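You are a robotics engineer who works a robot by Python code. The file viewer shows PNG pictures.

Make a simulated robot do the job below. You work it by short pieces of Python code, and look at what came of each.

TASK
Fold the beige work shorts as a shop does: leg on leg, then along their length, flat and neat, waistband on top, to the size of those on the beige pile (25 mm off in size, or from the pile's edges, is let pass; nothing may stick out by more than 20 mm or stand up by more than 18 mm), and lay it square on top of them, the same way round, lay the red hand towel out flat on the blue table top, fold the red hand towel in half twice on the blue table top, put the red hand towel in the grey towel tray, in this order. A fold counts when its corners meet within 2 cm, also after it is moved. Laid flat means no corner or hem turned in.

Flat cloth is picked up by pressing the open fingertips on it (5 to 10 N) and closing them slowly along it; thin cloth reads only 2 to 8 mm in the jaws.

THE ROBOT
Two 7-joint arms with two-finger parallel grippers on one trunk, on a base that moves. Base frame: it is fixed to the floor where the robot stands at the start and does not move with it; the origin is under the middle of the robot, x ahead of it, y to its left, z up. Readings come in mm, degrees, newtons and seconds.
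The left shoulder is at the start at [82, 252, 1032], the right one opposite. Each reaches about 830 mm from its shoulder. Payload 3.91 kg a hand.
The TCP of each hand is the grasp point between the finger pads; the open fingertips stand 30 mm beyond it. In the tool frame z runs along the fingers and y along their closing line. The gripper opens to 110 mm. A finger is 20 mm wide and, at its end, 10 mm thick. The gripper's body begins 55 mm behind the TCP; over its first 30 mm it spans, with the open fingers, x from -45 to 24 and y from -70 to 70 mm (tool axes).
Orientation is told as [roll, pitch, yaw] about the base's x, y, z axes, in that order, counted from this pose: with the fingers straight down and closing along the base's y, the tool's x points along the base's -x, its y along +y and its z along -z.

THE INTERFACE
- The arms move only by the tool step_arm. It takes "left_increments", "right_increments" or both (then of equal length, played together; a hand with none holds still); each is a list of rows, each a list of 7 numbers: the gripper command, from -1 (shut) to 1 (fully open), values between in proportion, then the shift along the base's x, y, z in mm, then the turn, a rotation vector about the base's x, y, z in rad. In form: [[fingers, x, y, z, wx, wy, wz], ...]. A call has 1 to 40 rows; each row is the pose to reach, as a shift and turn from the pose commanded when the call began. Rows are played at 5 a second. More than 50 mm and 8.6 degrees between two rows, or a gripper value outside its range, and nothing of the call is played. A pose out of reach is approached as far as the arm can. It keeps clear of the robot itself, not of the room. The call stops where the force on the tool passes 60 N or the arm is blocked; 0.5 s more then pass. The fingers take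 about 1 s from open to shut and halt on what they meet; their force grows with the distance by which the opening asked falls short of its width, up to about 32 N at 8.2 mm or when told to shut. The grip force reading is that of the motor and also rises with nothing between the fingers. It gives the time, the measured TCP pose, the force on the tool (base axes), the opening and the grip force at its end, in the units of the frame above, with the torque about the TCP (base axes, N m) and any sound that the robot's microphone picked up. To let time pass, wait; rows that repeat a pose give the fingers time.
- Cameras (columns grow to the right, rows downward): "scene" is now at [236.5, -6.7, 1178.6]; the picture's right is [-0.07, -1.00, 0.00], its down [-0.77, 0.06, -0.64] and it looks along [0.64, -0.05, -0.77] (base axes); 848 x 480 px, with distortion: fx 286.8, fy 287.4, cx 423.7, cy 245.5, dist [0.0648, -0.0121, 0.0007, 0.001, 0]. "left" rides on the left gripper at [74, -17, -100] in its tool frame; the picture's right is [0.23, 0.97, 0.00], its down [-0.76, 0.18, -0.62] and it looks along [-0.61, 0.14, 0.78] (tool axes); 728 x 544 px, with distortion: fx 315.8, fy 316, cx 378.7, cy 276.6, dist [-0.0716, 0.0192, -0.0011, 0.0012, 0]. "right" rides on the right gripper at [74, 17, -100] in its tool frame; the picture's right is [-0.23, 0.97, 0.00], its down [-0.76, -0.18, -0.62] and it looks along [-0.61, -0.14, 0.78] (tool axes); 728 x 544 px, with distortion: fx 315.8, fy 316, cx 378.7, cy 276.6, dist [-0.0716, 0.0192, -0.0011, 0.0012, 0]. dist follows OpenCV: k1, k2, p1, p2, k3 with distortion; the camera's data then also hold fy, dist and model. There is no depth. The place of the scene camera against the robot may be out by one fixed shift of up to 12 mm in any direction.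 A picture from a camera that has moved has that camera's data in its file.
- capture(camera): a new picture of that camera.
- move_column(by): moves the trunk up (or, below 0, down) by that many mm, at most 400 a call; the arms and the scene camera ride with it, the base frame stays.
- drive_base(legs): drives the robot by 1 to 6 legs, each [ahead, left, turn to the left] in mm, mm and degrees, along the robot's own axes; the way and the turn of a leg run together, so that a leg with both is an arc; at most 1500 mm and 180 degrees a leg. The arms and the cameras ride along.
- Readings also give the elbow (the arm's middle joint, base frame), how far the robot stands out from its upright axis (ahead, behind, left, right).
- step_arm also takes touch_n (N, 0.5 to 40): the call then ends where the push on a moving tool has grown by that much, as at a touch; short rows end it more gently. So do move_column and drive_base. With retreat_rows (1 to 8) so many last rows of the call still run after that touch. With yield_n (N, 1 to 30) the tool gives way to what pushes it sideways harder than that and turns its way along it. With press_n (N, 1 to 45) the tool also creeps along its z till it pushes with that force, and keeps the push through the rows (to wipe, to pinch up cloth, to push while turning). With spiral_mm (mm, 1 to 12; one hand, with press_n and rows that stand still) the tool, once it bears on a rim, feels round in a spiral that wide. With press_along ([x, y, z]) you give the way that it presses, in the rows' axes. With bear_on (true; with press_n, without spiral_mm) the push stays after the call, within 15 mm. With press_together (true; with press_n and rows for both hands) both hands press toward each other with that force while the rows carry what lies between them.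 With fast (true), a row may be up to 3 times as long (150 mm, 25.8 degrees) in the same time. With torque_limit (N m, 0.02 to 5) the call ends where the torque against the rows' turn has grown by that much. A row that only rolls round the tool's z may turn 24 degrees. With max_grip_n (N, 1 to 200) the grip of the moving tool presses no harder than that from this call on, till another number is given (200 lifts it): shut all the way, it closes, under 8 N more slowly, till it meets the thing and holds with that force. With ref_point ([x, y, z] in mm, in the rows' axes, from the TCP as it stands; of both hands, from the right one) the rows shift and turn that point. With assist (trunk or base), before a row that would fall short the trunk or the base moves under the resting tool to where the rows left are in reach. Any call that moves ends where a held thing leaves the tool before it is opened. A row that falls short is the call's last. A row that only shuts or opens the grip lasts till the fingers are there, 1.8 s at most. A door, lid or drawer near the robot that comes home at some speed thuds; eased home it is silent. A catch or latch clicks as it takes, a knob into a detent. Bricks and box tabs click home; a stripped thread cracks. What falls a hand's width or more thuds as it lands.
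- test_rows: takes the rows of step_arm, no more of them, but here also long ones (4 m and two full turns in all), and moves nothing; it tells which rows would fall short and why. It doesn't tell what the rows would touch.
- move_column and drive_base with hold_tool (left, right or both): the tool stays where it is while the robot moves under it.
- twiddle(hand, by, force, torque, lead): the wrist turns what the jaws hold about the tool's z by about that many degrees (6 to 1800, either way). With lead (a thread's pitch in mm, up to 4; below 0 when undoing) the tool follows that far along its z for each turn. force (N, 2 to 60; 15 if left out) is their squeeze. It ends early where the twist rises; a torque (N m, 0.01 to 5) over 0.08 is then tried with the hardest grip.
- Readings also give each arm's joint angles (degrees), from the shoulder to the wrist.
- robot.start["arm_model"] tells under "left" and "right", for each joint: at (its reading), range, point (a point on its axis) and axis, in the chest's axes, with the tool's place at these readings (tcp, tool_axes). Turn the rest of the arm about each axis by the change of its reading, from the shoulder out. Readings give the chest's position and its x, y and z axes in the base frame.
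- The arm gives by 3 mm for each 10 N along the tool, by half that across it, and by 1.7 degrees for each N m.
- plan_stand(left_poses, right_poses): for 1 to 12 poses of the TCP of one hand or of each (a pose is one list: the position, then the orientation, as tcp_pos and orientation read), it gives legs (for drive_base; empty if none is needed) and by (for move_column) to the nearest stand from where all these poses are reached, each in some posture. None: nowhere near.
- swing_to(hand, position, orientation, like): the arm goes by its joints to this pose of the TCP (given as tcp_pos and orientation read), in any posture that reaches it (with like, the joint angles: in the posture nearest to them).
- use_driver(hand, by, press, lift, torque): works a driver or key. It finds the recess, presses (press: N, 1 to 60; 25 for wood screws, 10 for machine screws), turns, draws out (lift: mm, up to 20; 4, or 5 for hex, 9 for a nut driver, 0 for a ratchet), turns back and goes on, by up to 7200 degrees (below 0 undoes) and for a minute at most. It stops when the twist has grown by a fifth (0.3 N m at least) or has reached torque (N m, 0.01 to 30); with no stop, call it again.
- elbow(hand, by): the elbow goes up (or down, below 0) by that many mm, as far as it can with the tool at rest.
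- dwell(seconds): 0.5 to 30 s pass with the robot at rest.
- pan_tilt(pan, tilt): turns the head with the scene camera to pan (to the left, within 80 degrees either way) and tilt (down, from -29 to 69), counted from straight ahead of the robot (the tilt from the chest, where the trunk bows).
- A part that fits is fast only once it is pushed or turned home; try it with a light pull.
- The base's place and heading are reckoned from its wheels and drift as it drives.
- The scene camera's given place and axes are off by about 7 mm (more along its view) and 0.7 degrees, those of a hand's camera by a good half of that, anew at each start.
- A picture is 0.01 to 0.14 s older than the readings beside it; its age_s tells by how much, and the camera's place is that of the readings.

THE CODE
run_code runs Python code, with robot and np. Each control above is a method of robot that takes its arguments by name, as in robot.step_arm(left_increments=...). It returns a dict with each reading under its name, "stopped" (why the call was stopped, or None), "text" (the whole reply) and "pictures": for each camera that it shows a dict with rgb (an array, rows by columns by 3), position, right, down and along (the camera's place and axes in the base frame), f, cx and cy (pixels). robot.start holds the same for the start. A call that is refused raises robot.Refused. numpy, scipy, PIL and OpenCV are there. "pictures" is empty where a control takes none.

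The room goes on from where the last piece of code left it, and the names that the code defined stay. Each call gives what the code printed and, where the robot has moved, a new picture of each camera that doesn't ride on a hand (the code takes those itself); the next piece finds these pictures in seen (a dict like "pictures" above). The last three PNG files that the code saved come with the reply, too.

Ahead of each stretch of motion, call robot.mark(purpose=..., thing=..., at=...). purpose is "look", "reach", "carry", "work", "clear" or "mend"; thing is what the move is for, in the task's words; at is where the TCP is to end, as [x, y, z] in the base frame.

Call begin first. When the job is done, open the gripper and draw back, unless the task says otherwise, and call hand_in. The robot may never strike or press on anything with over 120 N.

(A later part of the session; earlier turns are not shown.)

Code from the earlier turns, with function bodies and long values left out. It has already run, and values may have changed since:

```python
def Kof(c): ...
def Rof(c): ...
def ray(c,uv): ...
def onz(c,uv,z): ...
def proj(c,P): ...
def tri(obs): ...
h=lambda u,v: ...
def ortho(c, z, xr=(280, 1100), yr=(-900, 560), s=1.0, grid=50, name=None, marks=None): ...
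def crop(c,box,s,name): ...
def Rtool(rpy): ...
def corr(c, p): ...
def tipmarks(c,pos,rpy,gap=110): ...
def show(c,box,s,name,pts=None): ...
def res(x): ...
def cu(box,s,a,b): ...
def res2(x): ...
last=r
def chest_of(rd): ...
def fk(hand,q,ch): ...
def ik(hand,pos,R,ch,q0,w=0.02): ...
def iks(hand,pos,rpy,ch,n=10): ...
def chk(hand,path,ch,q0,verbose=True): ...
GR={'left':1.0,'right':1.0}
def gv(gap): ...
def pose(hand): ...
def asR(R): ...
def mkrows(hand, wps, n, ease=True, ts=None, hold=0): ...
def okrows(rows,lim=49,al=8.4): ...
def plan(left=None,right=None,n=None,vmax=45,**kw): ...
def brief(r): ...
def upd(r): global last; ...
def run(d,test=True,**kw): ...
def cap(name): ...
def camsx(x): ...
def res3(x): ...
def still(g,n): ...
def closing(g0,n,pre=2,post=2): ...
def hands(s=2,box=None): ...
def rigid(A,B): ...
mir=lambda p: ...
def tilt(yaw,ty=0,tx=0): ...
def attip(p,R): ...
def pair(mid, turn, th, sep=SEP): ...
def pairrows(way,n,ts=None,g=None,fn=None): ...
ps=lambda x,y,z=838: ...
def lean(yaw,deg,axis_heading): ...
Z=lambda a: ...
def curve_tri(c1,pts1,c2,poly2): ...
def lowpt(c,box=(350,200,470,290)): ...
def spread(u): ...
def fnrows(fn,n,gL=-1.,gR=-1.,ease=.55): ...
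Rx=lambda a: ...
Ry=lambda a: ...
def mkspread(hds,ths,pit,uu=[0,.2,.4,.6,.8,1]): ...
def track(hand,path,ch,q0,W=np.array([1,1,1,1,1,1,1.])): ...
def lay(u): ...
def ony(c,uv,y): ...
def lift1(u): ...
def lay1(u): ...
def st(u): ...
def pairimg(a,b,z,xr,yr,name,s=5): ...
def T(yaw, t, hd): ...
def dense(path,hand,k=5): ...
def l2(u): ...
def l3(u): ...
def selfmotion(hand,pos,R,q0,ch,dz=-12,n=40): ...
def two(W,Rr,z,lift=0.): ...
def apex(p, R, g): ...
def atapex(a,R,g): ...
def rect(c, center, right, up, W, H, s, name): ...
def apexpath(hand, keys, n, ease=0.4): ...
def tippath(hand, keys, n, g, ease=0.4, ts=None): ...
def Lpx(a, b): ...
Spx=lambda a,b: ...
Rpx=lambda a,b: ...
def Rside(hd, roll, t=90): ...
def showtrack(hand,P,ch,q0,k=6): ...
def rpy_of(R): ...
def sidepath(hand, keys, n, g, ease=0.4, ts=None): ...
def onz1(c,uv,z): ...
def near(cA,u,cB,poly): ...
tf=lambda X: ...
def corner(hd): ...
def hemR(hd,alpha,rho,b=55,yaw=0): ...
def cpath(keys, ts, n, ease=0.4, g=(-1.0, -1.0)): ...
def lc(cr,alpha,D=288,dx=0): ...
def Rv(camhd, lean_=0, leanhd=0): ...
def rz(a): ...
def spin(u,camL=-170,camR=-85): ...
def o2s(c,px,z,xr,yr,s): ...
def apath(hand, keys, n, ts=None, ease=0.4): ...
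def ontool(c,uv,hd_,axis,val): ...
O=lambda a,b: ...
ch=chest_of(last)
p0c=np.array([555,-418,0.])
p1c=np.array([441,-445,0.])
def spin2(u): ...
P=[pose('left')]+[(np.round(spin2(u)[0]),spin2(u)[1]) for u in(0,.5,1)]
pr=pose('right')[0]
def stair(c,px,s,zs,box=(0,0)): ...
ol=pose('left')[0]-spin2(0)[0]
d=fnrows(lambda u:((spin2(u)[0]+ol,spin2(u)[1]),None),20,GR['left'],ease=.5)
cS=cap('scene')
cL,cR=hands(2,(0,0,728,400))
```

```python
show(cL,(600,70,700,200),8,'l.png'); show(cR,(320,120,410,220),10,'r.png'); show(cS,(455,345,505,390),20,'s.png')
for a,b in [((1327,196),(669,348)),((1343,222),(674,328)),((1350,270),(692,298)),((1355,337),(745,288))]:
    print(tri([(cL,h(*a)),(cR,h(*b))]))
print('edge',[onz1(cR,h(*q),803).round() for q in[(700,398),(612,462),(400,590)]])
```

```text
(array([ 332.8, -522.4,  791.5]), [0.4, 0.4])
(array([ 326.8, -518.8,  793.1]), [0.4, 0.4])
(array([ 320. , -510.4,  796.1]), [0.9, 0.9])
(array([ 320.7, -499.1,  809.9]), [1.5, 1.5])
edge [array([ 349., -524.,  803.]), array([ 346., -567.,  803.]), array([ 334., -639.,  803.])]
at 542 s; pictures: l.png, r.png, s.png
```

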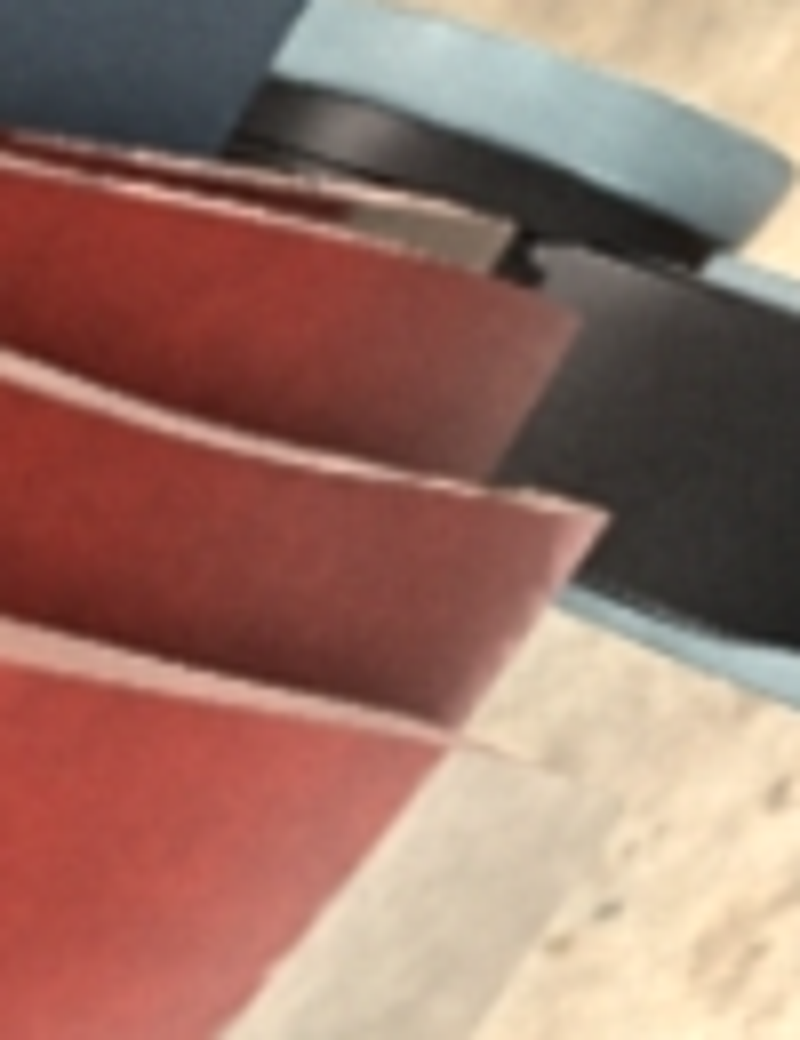

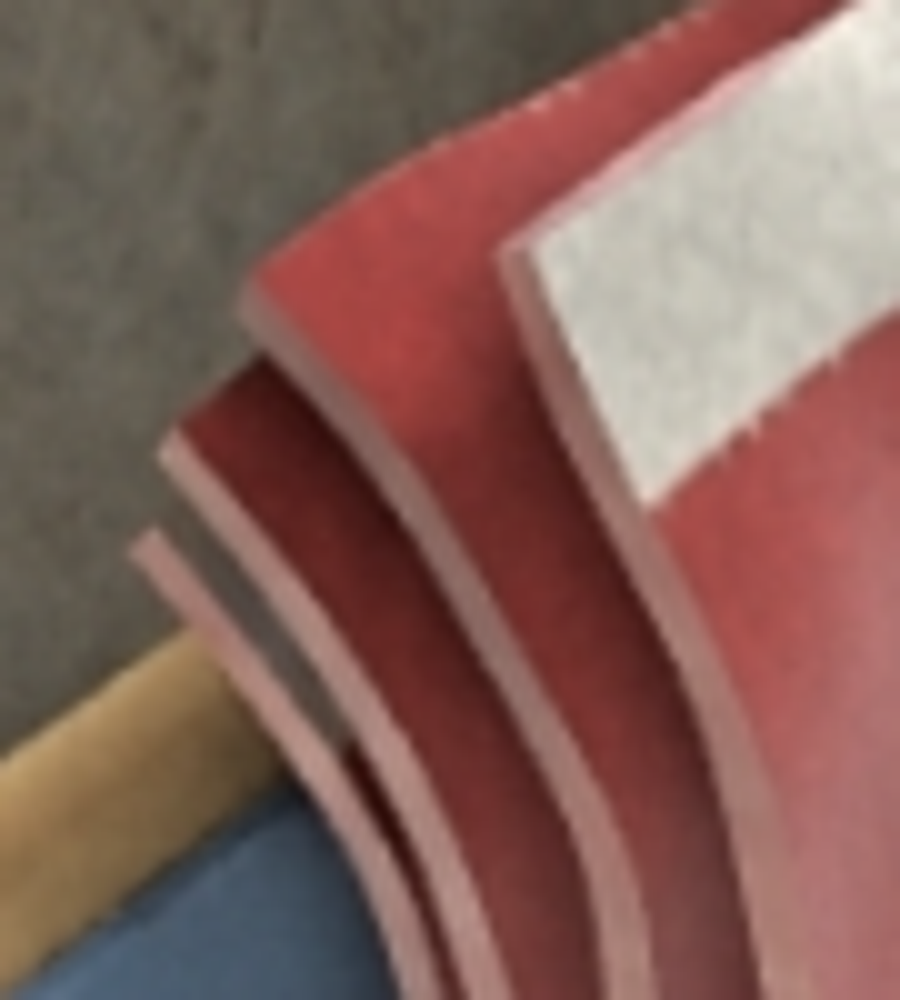

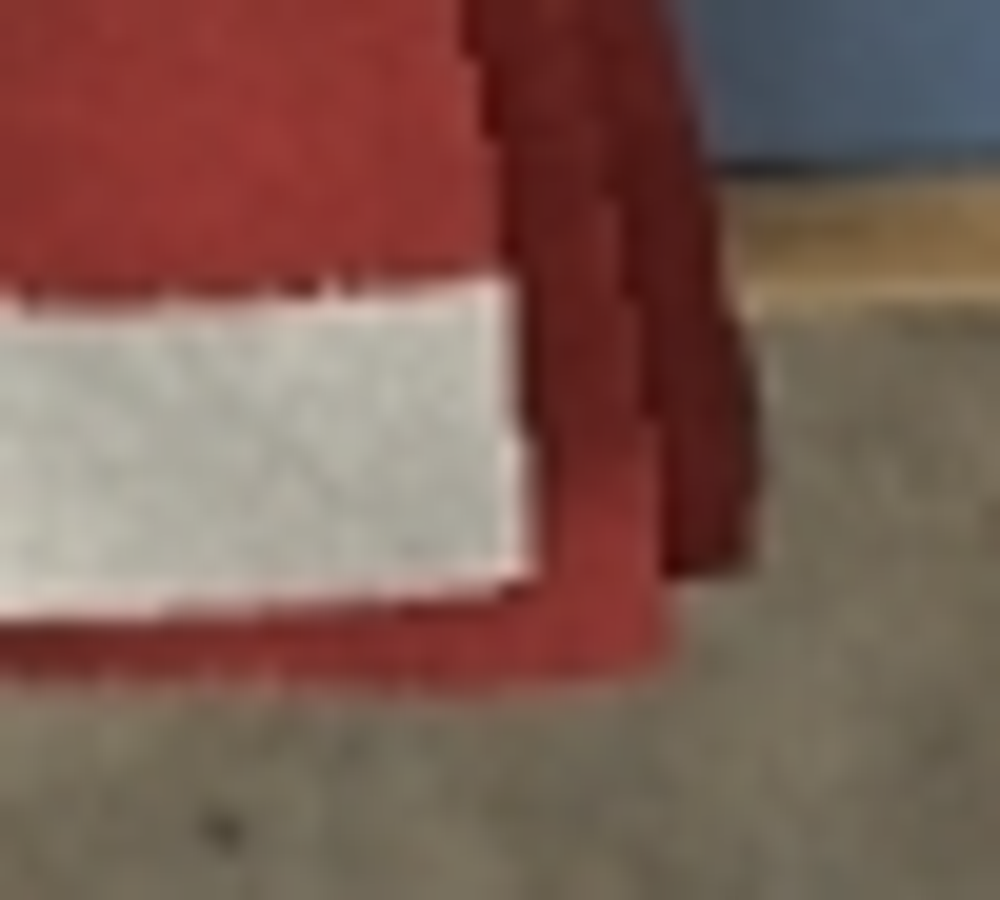

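```python
Rb=Rside(84,-18,52); print(Rb.round(2))
rr=apath('right',[((327,-535,826),Rb,90),((329,-516,812),Rb,90)],8)
robot.mark(purpose='mend',thing='red hand towel',at=list(map(float,atapex(np.array([329,-490,775.]),Rb,90))))
run({'right_increments':rr})
cS=cap('scene'); cL=cap('left'); cR=cap('right')
p,R=pose('right'); g=last['right_finger_gap']; A=apex(p,R,g); E=[A+R[:,0]*10,A-R[:,0]*10]; print(np.round(E,1))
show(cL,(560,0,728,200),5,'l.png',[proj(cL,e)[0] for e in E]); show(cR,(230,150,400,330),5.5,'r.png',[proj(cR,e)[0] for e in E])
```

```text
[[-1.  -0.2  0.1]
 [-0.1  0.6  0.8]
 [-0.2  0.8 -0.6]]
t 544.3 stopped None
  left [441.7, -444.6, 842.8] [-0.4, 0.0, 88.3] F [1.1, 0.2, 5.1] gap 100.1 gf 0.0 q [116, 6, -90, 86, -96, 89, -11]
  right [315.7, -512.0, 864.3] [50.8, -14.2, 5.3] F [0.9, 0.0, -0.4] gap 90.7 gf 0.1 q [75, 60, -58, 136, 86, -49, 49]
  > right joints allow a turn about the tool's z of: [120.0, -220.0]
[[ 319.8 -517.1  809.4]
 [ 339.1 -515.3  814.3]]
at 544 s; pictures: scene, l.png, r.png
```

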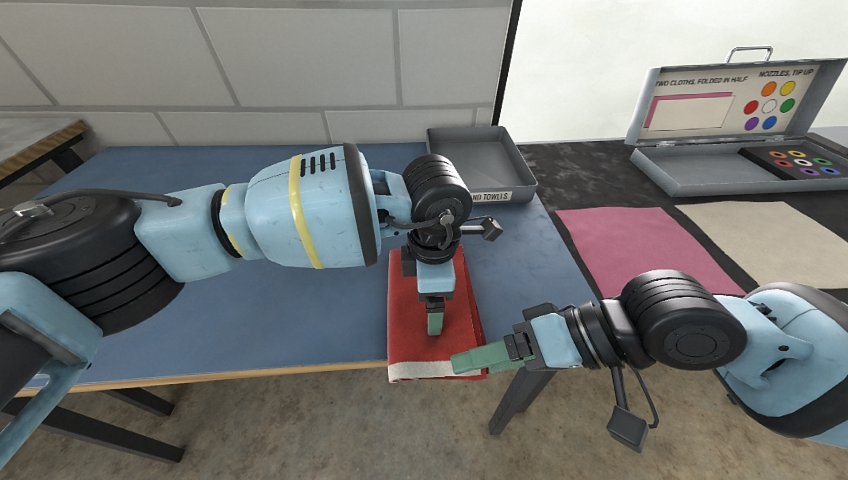

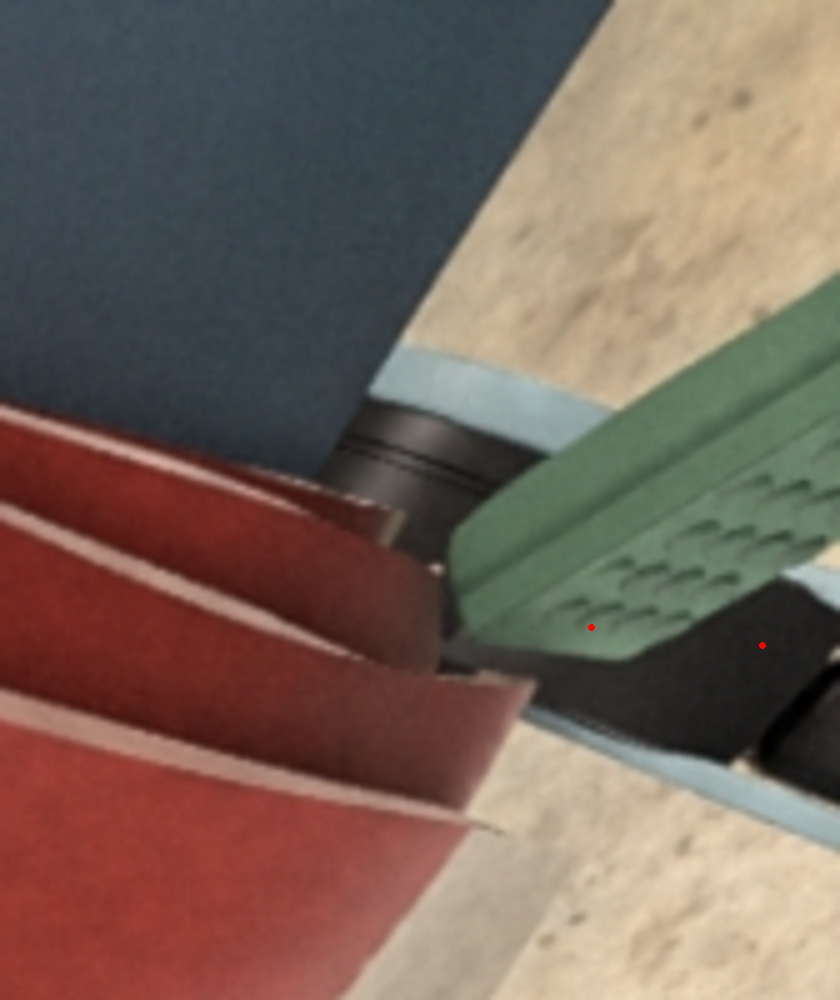

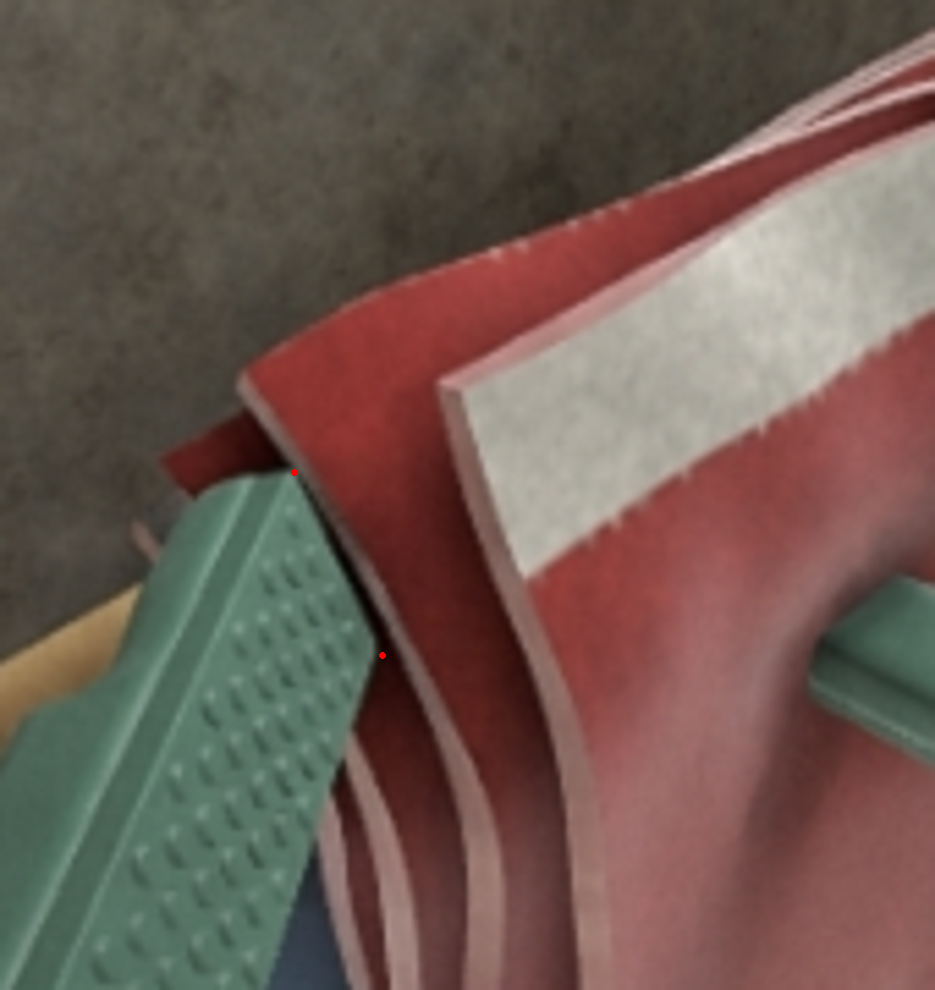

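```python
BL=(560,0); BR=(230,150)
for nm,a,b in [('apex near',(625,658),(294,472)),('apex far',(472,642),(377,645)),('tr',(535,680),(246,375)),('br',(440,572),(165,458)),('bw',(402,512),(138,525)),('tw',(570,850),(460,388))]:
    X,e=tri([(cL,cu(BL,5,*a)),(cR,cu(BR,5.5,*b))]); print(nm,X.round(1),e)
eL=[cu(BL,5,*q) for q in[(535,680),(480,680),(400,672),(350,655),(250,612),(100,548),(0,508)]]
for q in[(246,375),(300,465),(360,560),(420,670),(480,780),(503,880)]:
    X,e=near(cR,cu(BR,5.5,*q),cL,eL); print('tr edge',X.round(1),e)
```

```text
apex near [ 324.5 -513.5  803.6] [0.1, 0.1]
apex far [ 343. -512.  809.] [0.0, 0.0]
tr [ 320.8 -509.6  792.8] [0.3, 0.3]
br [ 330.1 -515.5  785.3] [0.0, 0.0]
bw [ 336.3 -519.3  784.2] [0.2, 0.2]
tw [ 321.4 -498.6  808.9] [0.8, 0.8]
tr edge [ 320.8 -509.6  792.8] 0.3
tr edge [ 327.3 -510.2  799.8] 0.0
tr edge [ 334.9 -510.3  806.6] 0.0
tr edge [ 347.  -509.2  811.2] 0.0
tr edge [ 357.6 -509.5  818.2] 0.0
tr edge [ 370.1 -510.6  820.7] 0.0
at 544 s; pictures: none, as the robot has not moved
```

```python
pr=pose('right')[0]
run(plan(right=[(pr+[0,-1.5,-6],None,None),(pr+[0,-1.5,-21],None,None)],n=5))
cS=cap('scene'); cL=cap('left'); cR=cap('right')
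show(cL,(560,0,728,200),5,'l.png'); show(cR,(230,130,430,330),5,'r.png')
```

```text
t 545.6 stopped None
  left [441.7, -444.5, 842.7] [-0.4, 0.0, 88.3] F [0.9, -0.1, 5.3] gap 100.1 gf 0.0 q [116, 6, -90, 86, -96, 89, -11]
  right [316.1, -512.8, 843.2] [50.8, -14.2, 5.3] F [0.7, 0.0, -0.3] gap 90.5 gf 0.1 q [73, 60, -59, 134, 85, -47, 46]
  > right joints allow a turn about the tool's z of: [120.0, -210.0]
at 546 s; pictures: scene, l.png, r.png
```

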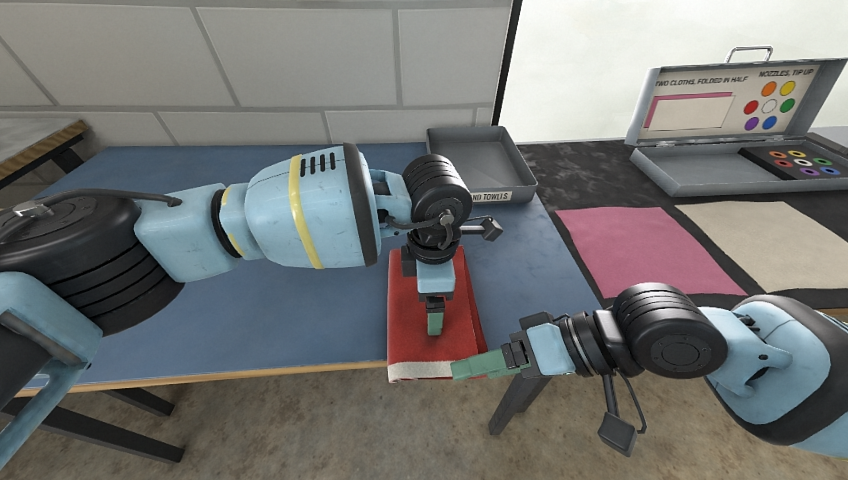

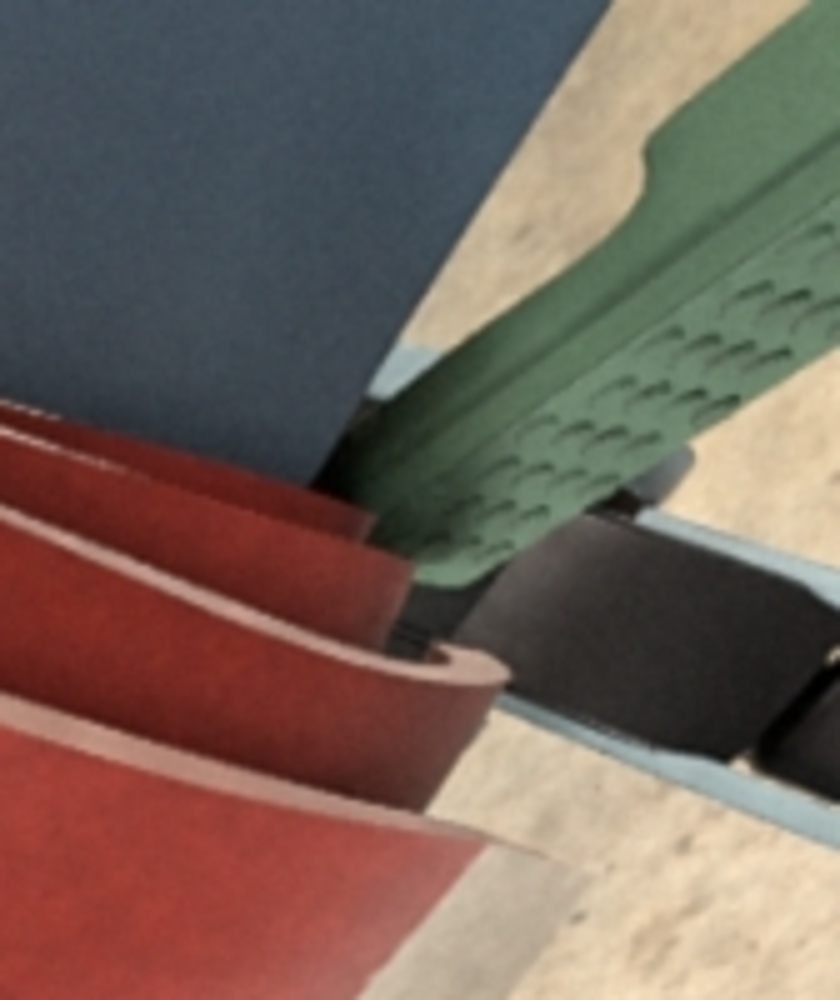

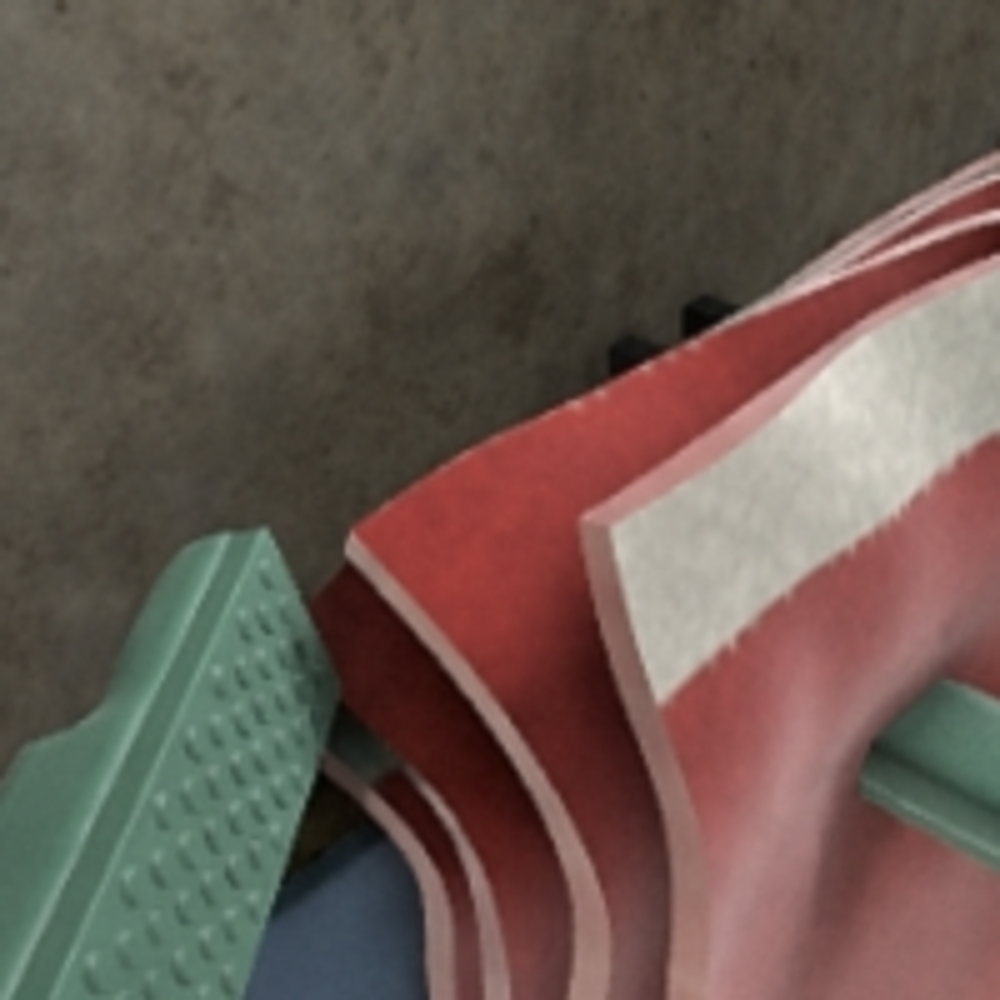

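```python
BL=(560,0); BR=(230,130)
for nm,a,b in [('apex near',(470,585),(267,530)),('tr',(508,678),(352,535)),('tr alt',(437,648),(348,550)),('br',(412,570),(315,605)),('tw',(585,872),(610,527))]:
    X,e=tri([(cL,cu(BL,5,*a)),(cR,cu(BR,5,*b))]); print(nm,X.round(1),e)
eL=[cu(BL,5,*q) for q in[(437,648),(480,660),(505,678),(440,680),(380,668),(250,610),(100,546),(0,506)]]
for q in[(352,540),(400,590),(460,670),(520,760),(570,850),(590,930)]:
    X,e=near(cR,cu(BR,5,*q),cL,eL); print('tr edge',X.round(1),e)
eL=[cu(BL,5,*q) for q in[(412,570),(340,538),(250,508),(130,470),(0,428)]]
for q in[(315,610),(345,700),(410,775),(460,850),(485,930)]:
    X,e=near(cR,cu(BR,5,*q),cL,eL); print('br edge',X.round(1),e)
show(cL,(620,90,680,160),14,'l.png'); show(cR,(270,220,330,310),11,'r.png')
```

```text
apex near [ 324.7 -515.   783.4] [0.2, 0.2]
tr [ 323.4 -510.1  791.9] [0.9, 0.9]
tr alt [ 328.  -509.6  788.3] [0.3, 0.3]
br [ 333.3 -514.3  786.7] [0.9, 0.9]
tw [ 321.4 -497.5  811.9] [0.9, 0.9]
tr edge [ 325.6 -509.9  790.1] 0.0
tr edge [ 328.7 -509.9  796.3] 0.0
tr edge [ 334.6 -510.1  803.9] 0.0
tr edge [ 341.6 -510.6  811.8] 0.0
tr edge [ 349.3 -511.4  818.6] 0.0
tr edge [ 362.8 -509.9  819.1] 0.0
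br edge [ 333.6 -514.4  787. ] 0.7
br edge [ 341.8 -515.5  791.7] 0.0
br edge [ 347.  -515.6  800.5] 0.0
br edge [ 353.6 -515.8  807.1] 0.0
br edge [ 363.8 -516.3  809.9] 0.0
at 546 s; pictures: l.png, r.png
```

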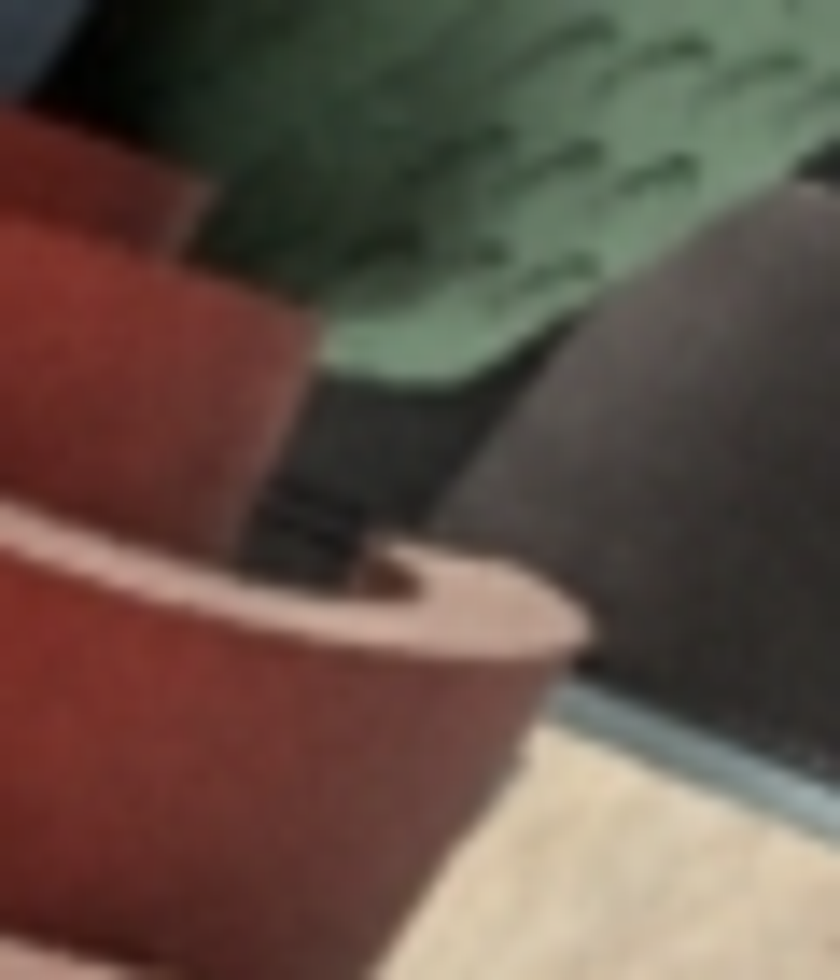

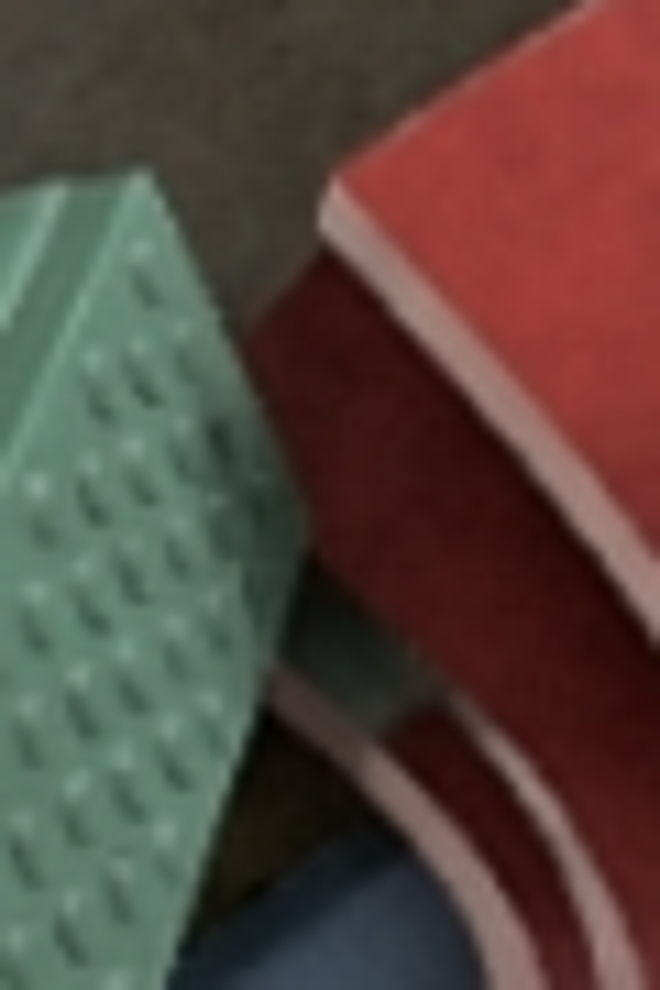

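```python
def boxpts(x,y,z): return np.array([[a,b,c] for a in np.linspace(*x,5) for b in np.linspace(*y,5) for c in np.linspace(*z,4)])
BODY=np.vstack([boxpts((-24,24),(-70,70),(-110,-55)),boxpts((-45,-24),(-28,28),(-105,-55)),boxpts((55,95),(-5,40),(-125,-85)),boxpts((-45,45),(-45,45),(-300,-140))])
def clear(p,R,xe=347):
    W=p+BODY@R.T; dx=np.maximum(xe-W[:,0],0); dz=np.maximum(np.maximum(W[:,2]-805,779-W[:,2]),0); return np.hypot(dx,dz).min().round(1)
Rb2=Rside(86,-38,54)
for A_,R_,g in[((324,-517,786),Rb2,90),((325,-485,769),Rb2,90),((322,-485,795),Rside(88,-20,54),70),((320,-484,815),Rside(88,-4,54),30),((320,-484,820),Rside(88,0,54),8)]:
    p=atapex(np.array(A_,float),R_,g); print(p.round(),clear(p,R_),(np.array(A_)-R_[:,0]*10).round(),(np.array(A_)-R_[:,0]*10+10*(R_[:,1] if R_[2,1]<0 else -R_[:,1])).round())
rr=apath('right',[((324,-516,784),Rb2,90),((325,-486,769),Rb2,90)],9,ts=[1,2.4])
run({'right_increments':rr})
cS=cap('scene'); cL=cap('left'); cR=cap('right')
show(cL,(560,20,728,220),5,'l.png'); show(cR,(230,130,470,350),4.5,'r.png')
```

```text
[ 296. -518.  832.] 20.0 [ 332. -514.  791.] [ 338. -519.  785.]
[ 297. -486.  815.] 4.7 [ 333. -482.  774.] [ 339. -487.  768.]
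[ 310. -490.  839.] 17.3 [ 331. -483.  798.] [ 335. -489.  790.]
[ 318. -499.  845.] 17.1 [ 330. -484.  816.] [ 330. -490.  807.]
[ 319. -506.  841.] 13.4 [ 330. -484.  820.] [ 330. -490.  812.]
t 547.8 stopped None
  left [441.7, -444.5, 842.7] [-0.4, 0.0, 88.3] F [0.6, 0.0, 5.3] gap 100.1 gf 0.1 q [116, 6, -90, 86, -96, 89, -11]
  right [297.0, -488.0, 815.2] [47.0, -29.6, 20.8] F [0.9, 0.1, -0.8] gap 90.7 gf 0.1 q [69, 56, -62, 134, 79, -45, 26]
  > right joints allow a turn about the tool's z of: [150.0, -200.0]
at 548 s; pictures: scene, l.png, r.png
```

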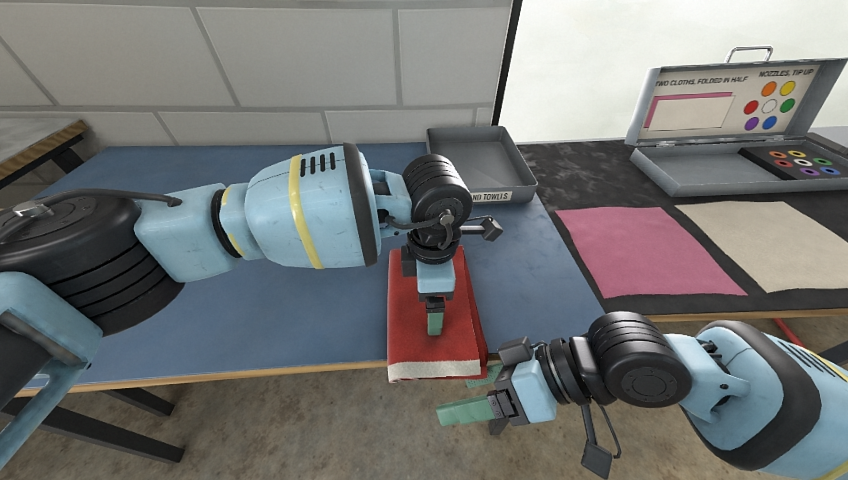

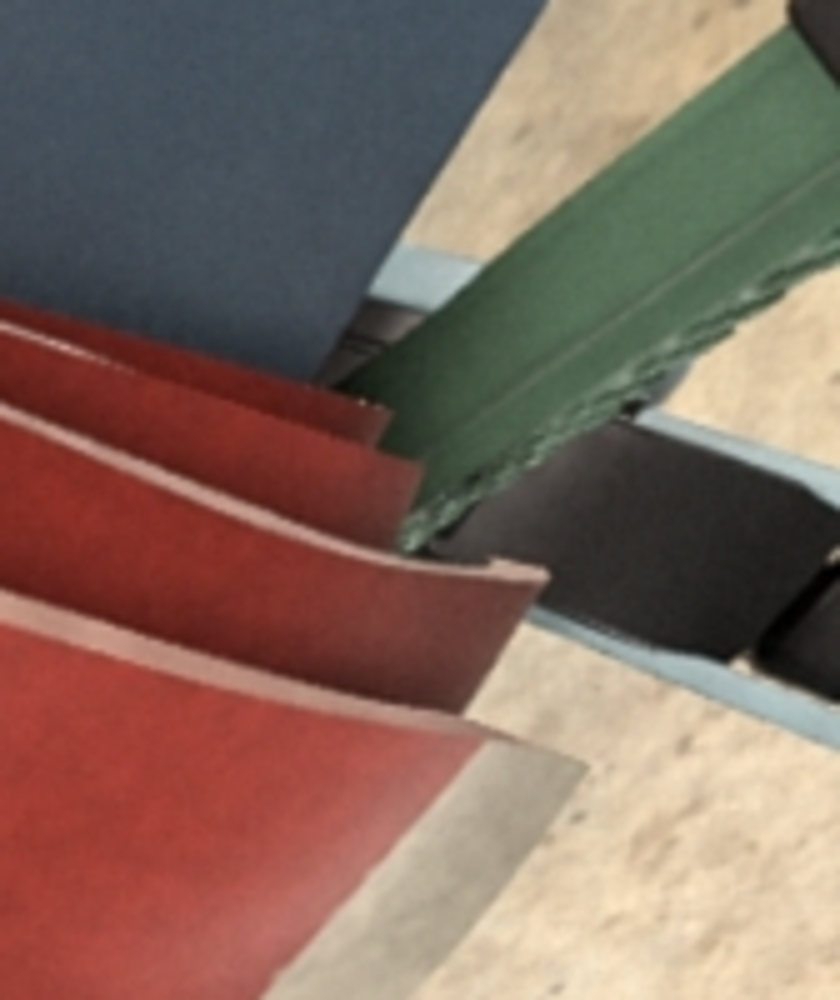

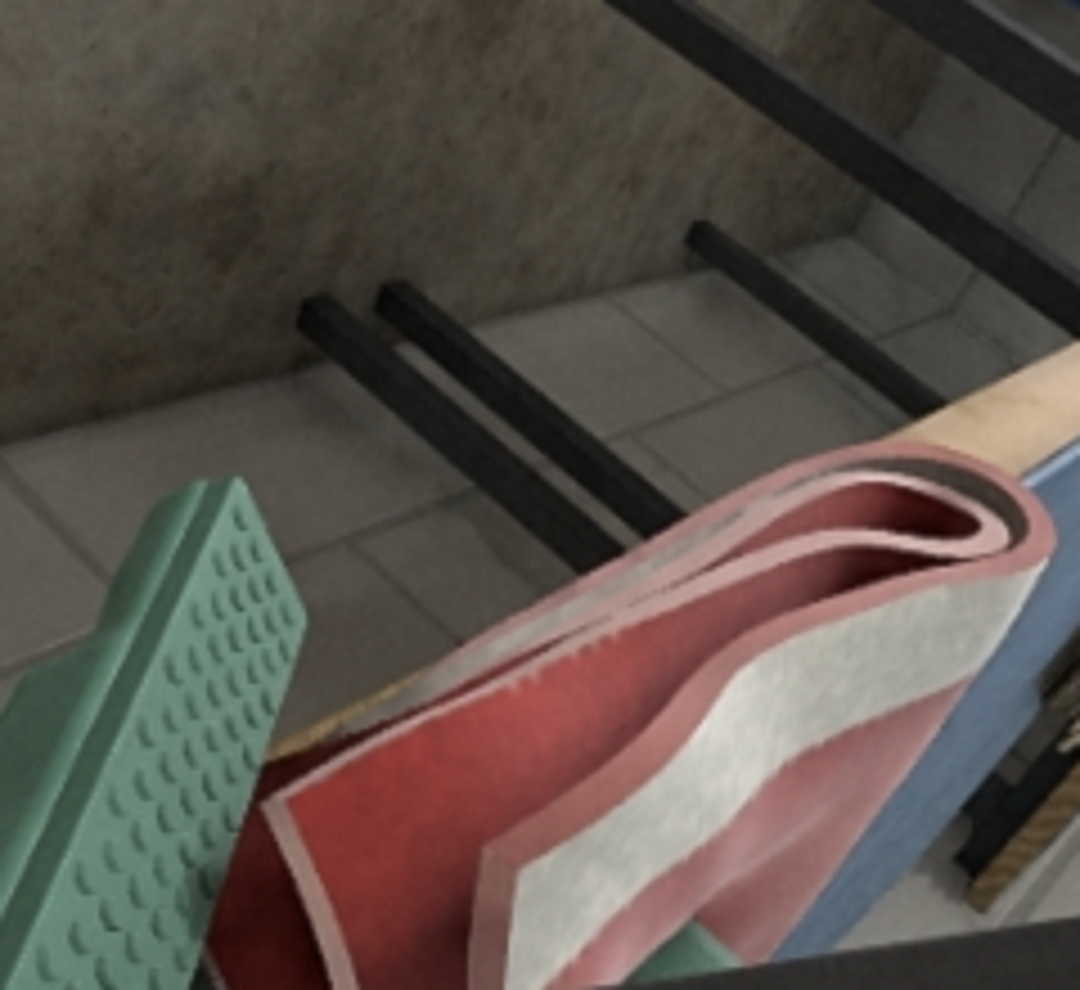

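```python
rr=apath('right',[((323,-485,793),Rside(87,-24,54),72),((321,-484,813),Rside(88,-6,55),32),((321,-483,819),Rside(88,0,56),14)],10,ts=[1,2,2.6],ease=.2)
rr+=[[-1.]+rr[-1][1:]]*2
run({'right_increments':rr})
cS=cap('scene'); cL=cap('left'); cR=cap('right')
show(cL,(480,20,728,260),4,'l.png'); show(cR,(230,130,500,350),4,'r.png')
```

```text
t 551.0 stopped None
  left [441.7, -444.5, 842.7] [-0.4, 0.0, 88.3] F [0.9, 0.4, 5.4] gap 100.1 gf 0.1 q [116, 6, -90, 86, -96, 89, -11]
  right [320.3, -503.6, 841.9] [56.3, -0.2, -2.0] F [0.9, 0.5, -1.0] gap 6.7 gf 18.9 q [71, 58, -58, 131, 92, -46, 54]
  > right joints allow a turn about the tool's z of: [110.0, -220.0]
at 551 s; pictures: scene, l.png, r.png
```

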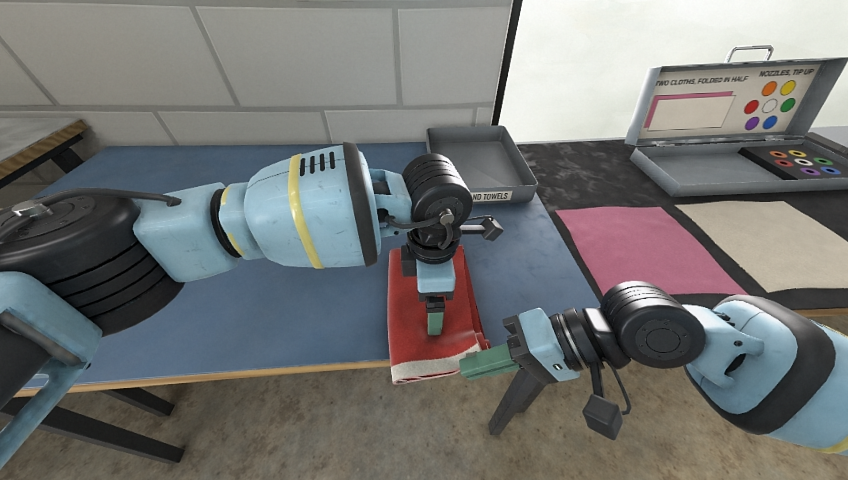

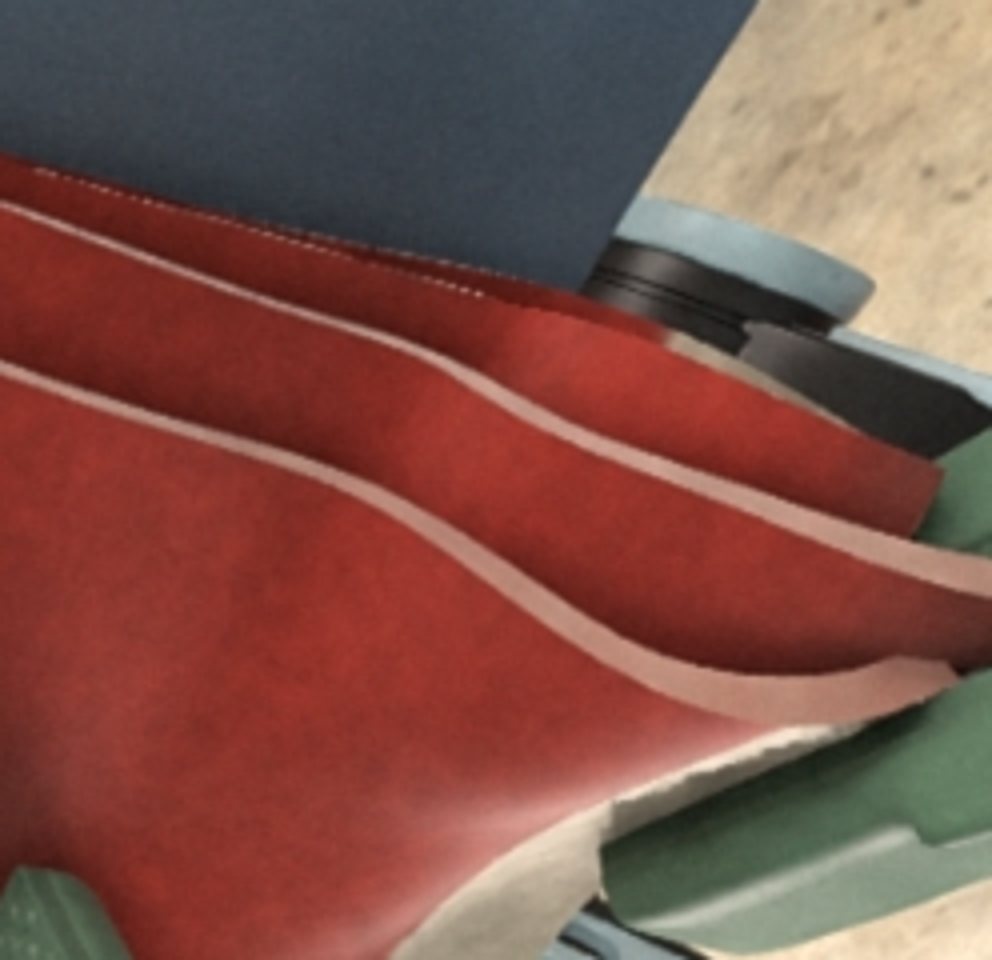

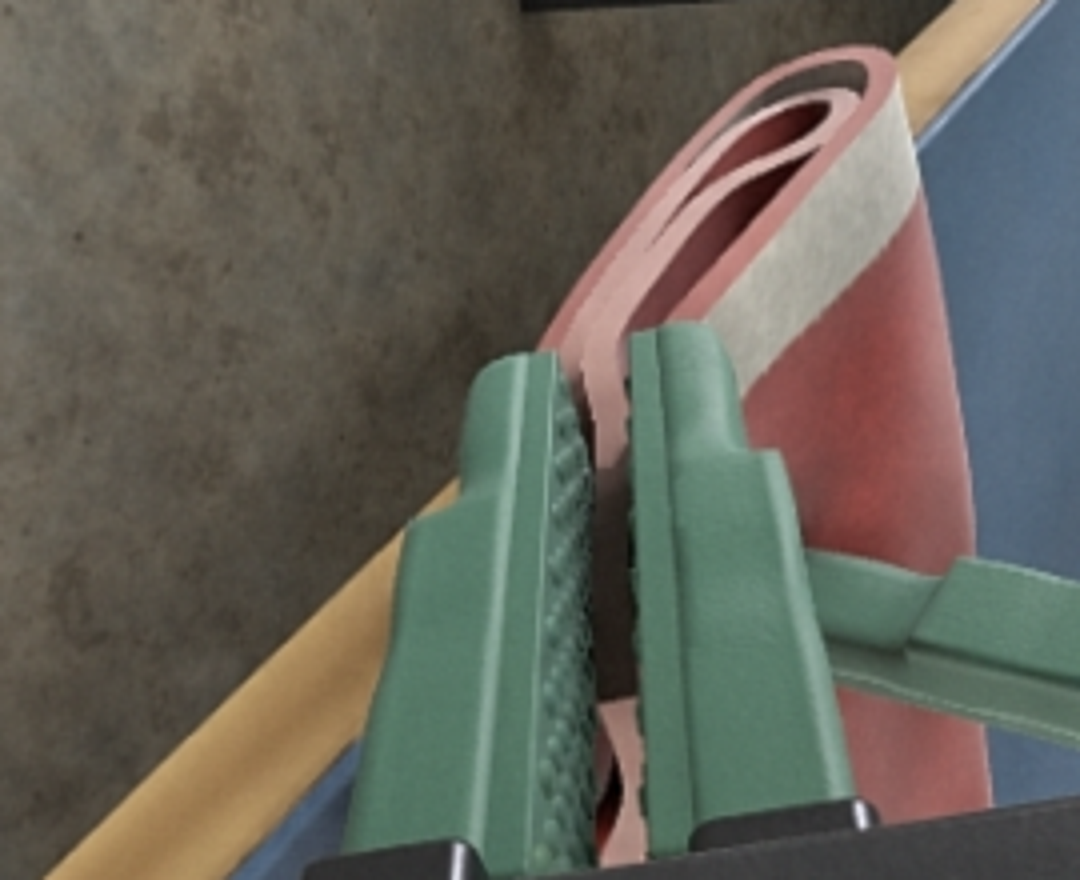

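```python
pl=pose('left')[0]; pr=pose('right')[0]
def stairL(c): return None
cA=cap('scene')
d=plan(left=[(pl+[0,0,28],None,None),(pl+[-12,4,58],None,None),(pl+[-15,5,62],None,None),(pl+[-15,5,62],None,None)],
       right=[(pr,None,None),(pr+[5,-3,26],None,None),(pr+[5,-14,24],None,None),(pr+[3,-18,6],None,None)],ts=[.6,1.4,2.1,2.9],n=13)
run(d)
cS=cap('scene'); cL=cap('left'); cR=cap('right')
show(cL,(150,0,728,300),2.4,'l.png'); show(cR,(230,130,500,350),4,'r.png')
```

```text
t 553.9 stopped None
  left [426.5, -440.1, 902.9] [-0.2, 0.0, 88.3] F [-0.2, 0.4, 0.6] gap 100.3 gf 0.0 q [121, 8, -85, 90, -91, 94, -8]
  right [323.7, -521.8, 847.4] [56.4, -0.2, -2.0] F [1.1, 0.2, -0.7] gap 6.7 gf 19.0 q [70, 61, -56, 130, 97, -47, 50]
  > left joints allow a turn about the tool's z of: [160.0, -180.0]
  > right joints allow a turn about the tool's z of: [120.0, -220.0]
at 554 s; pictures: scene, l.png, r.png
```

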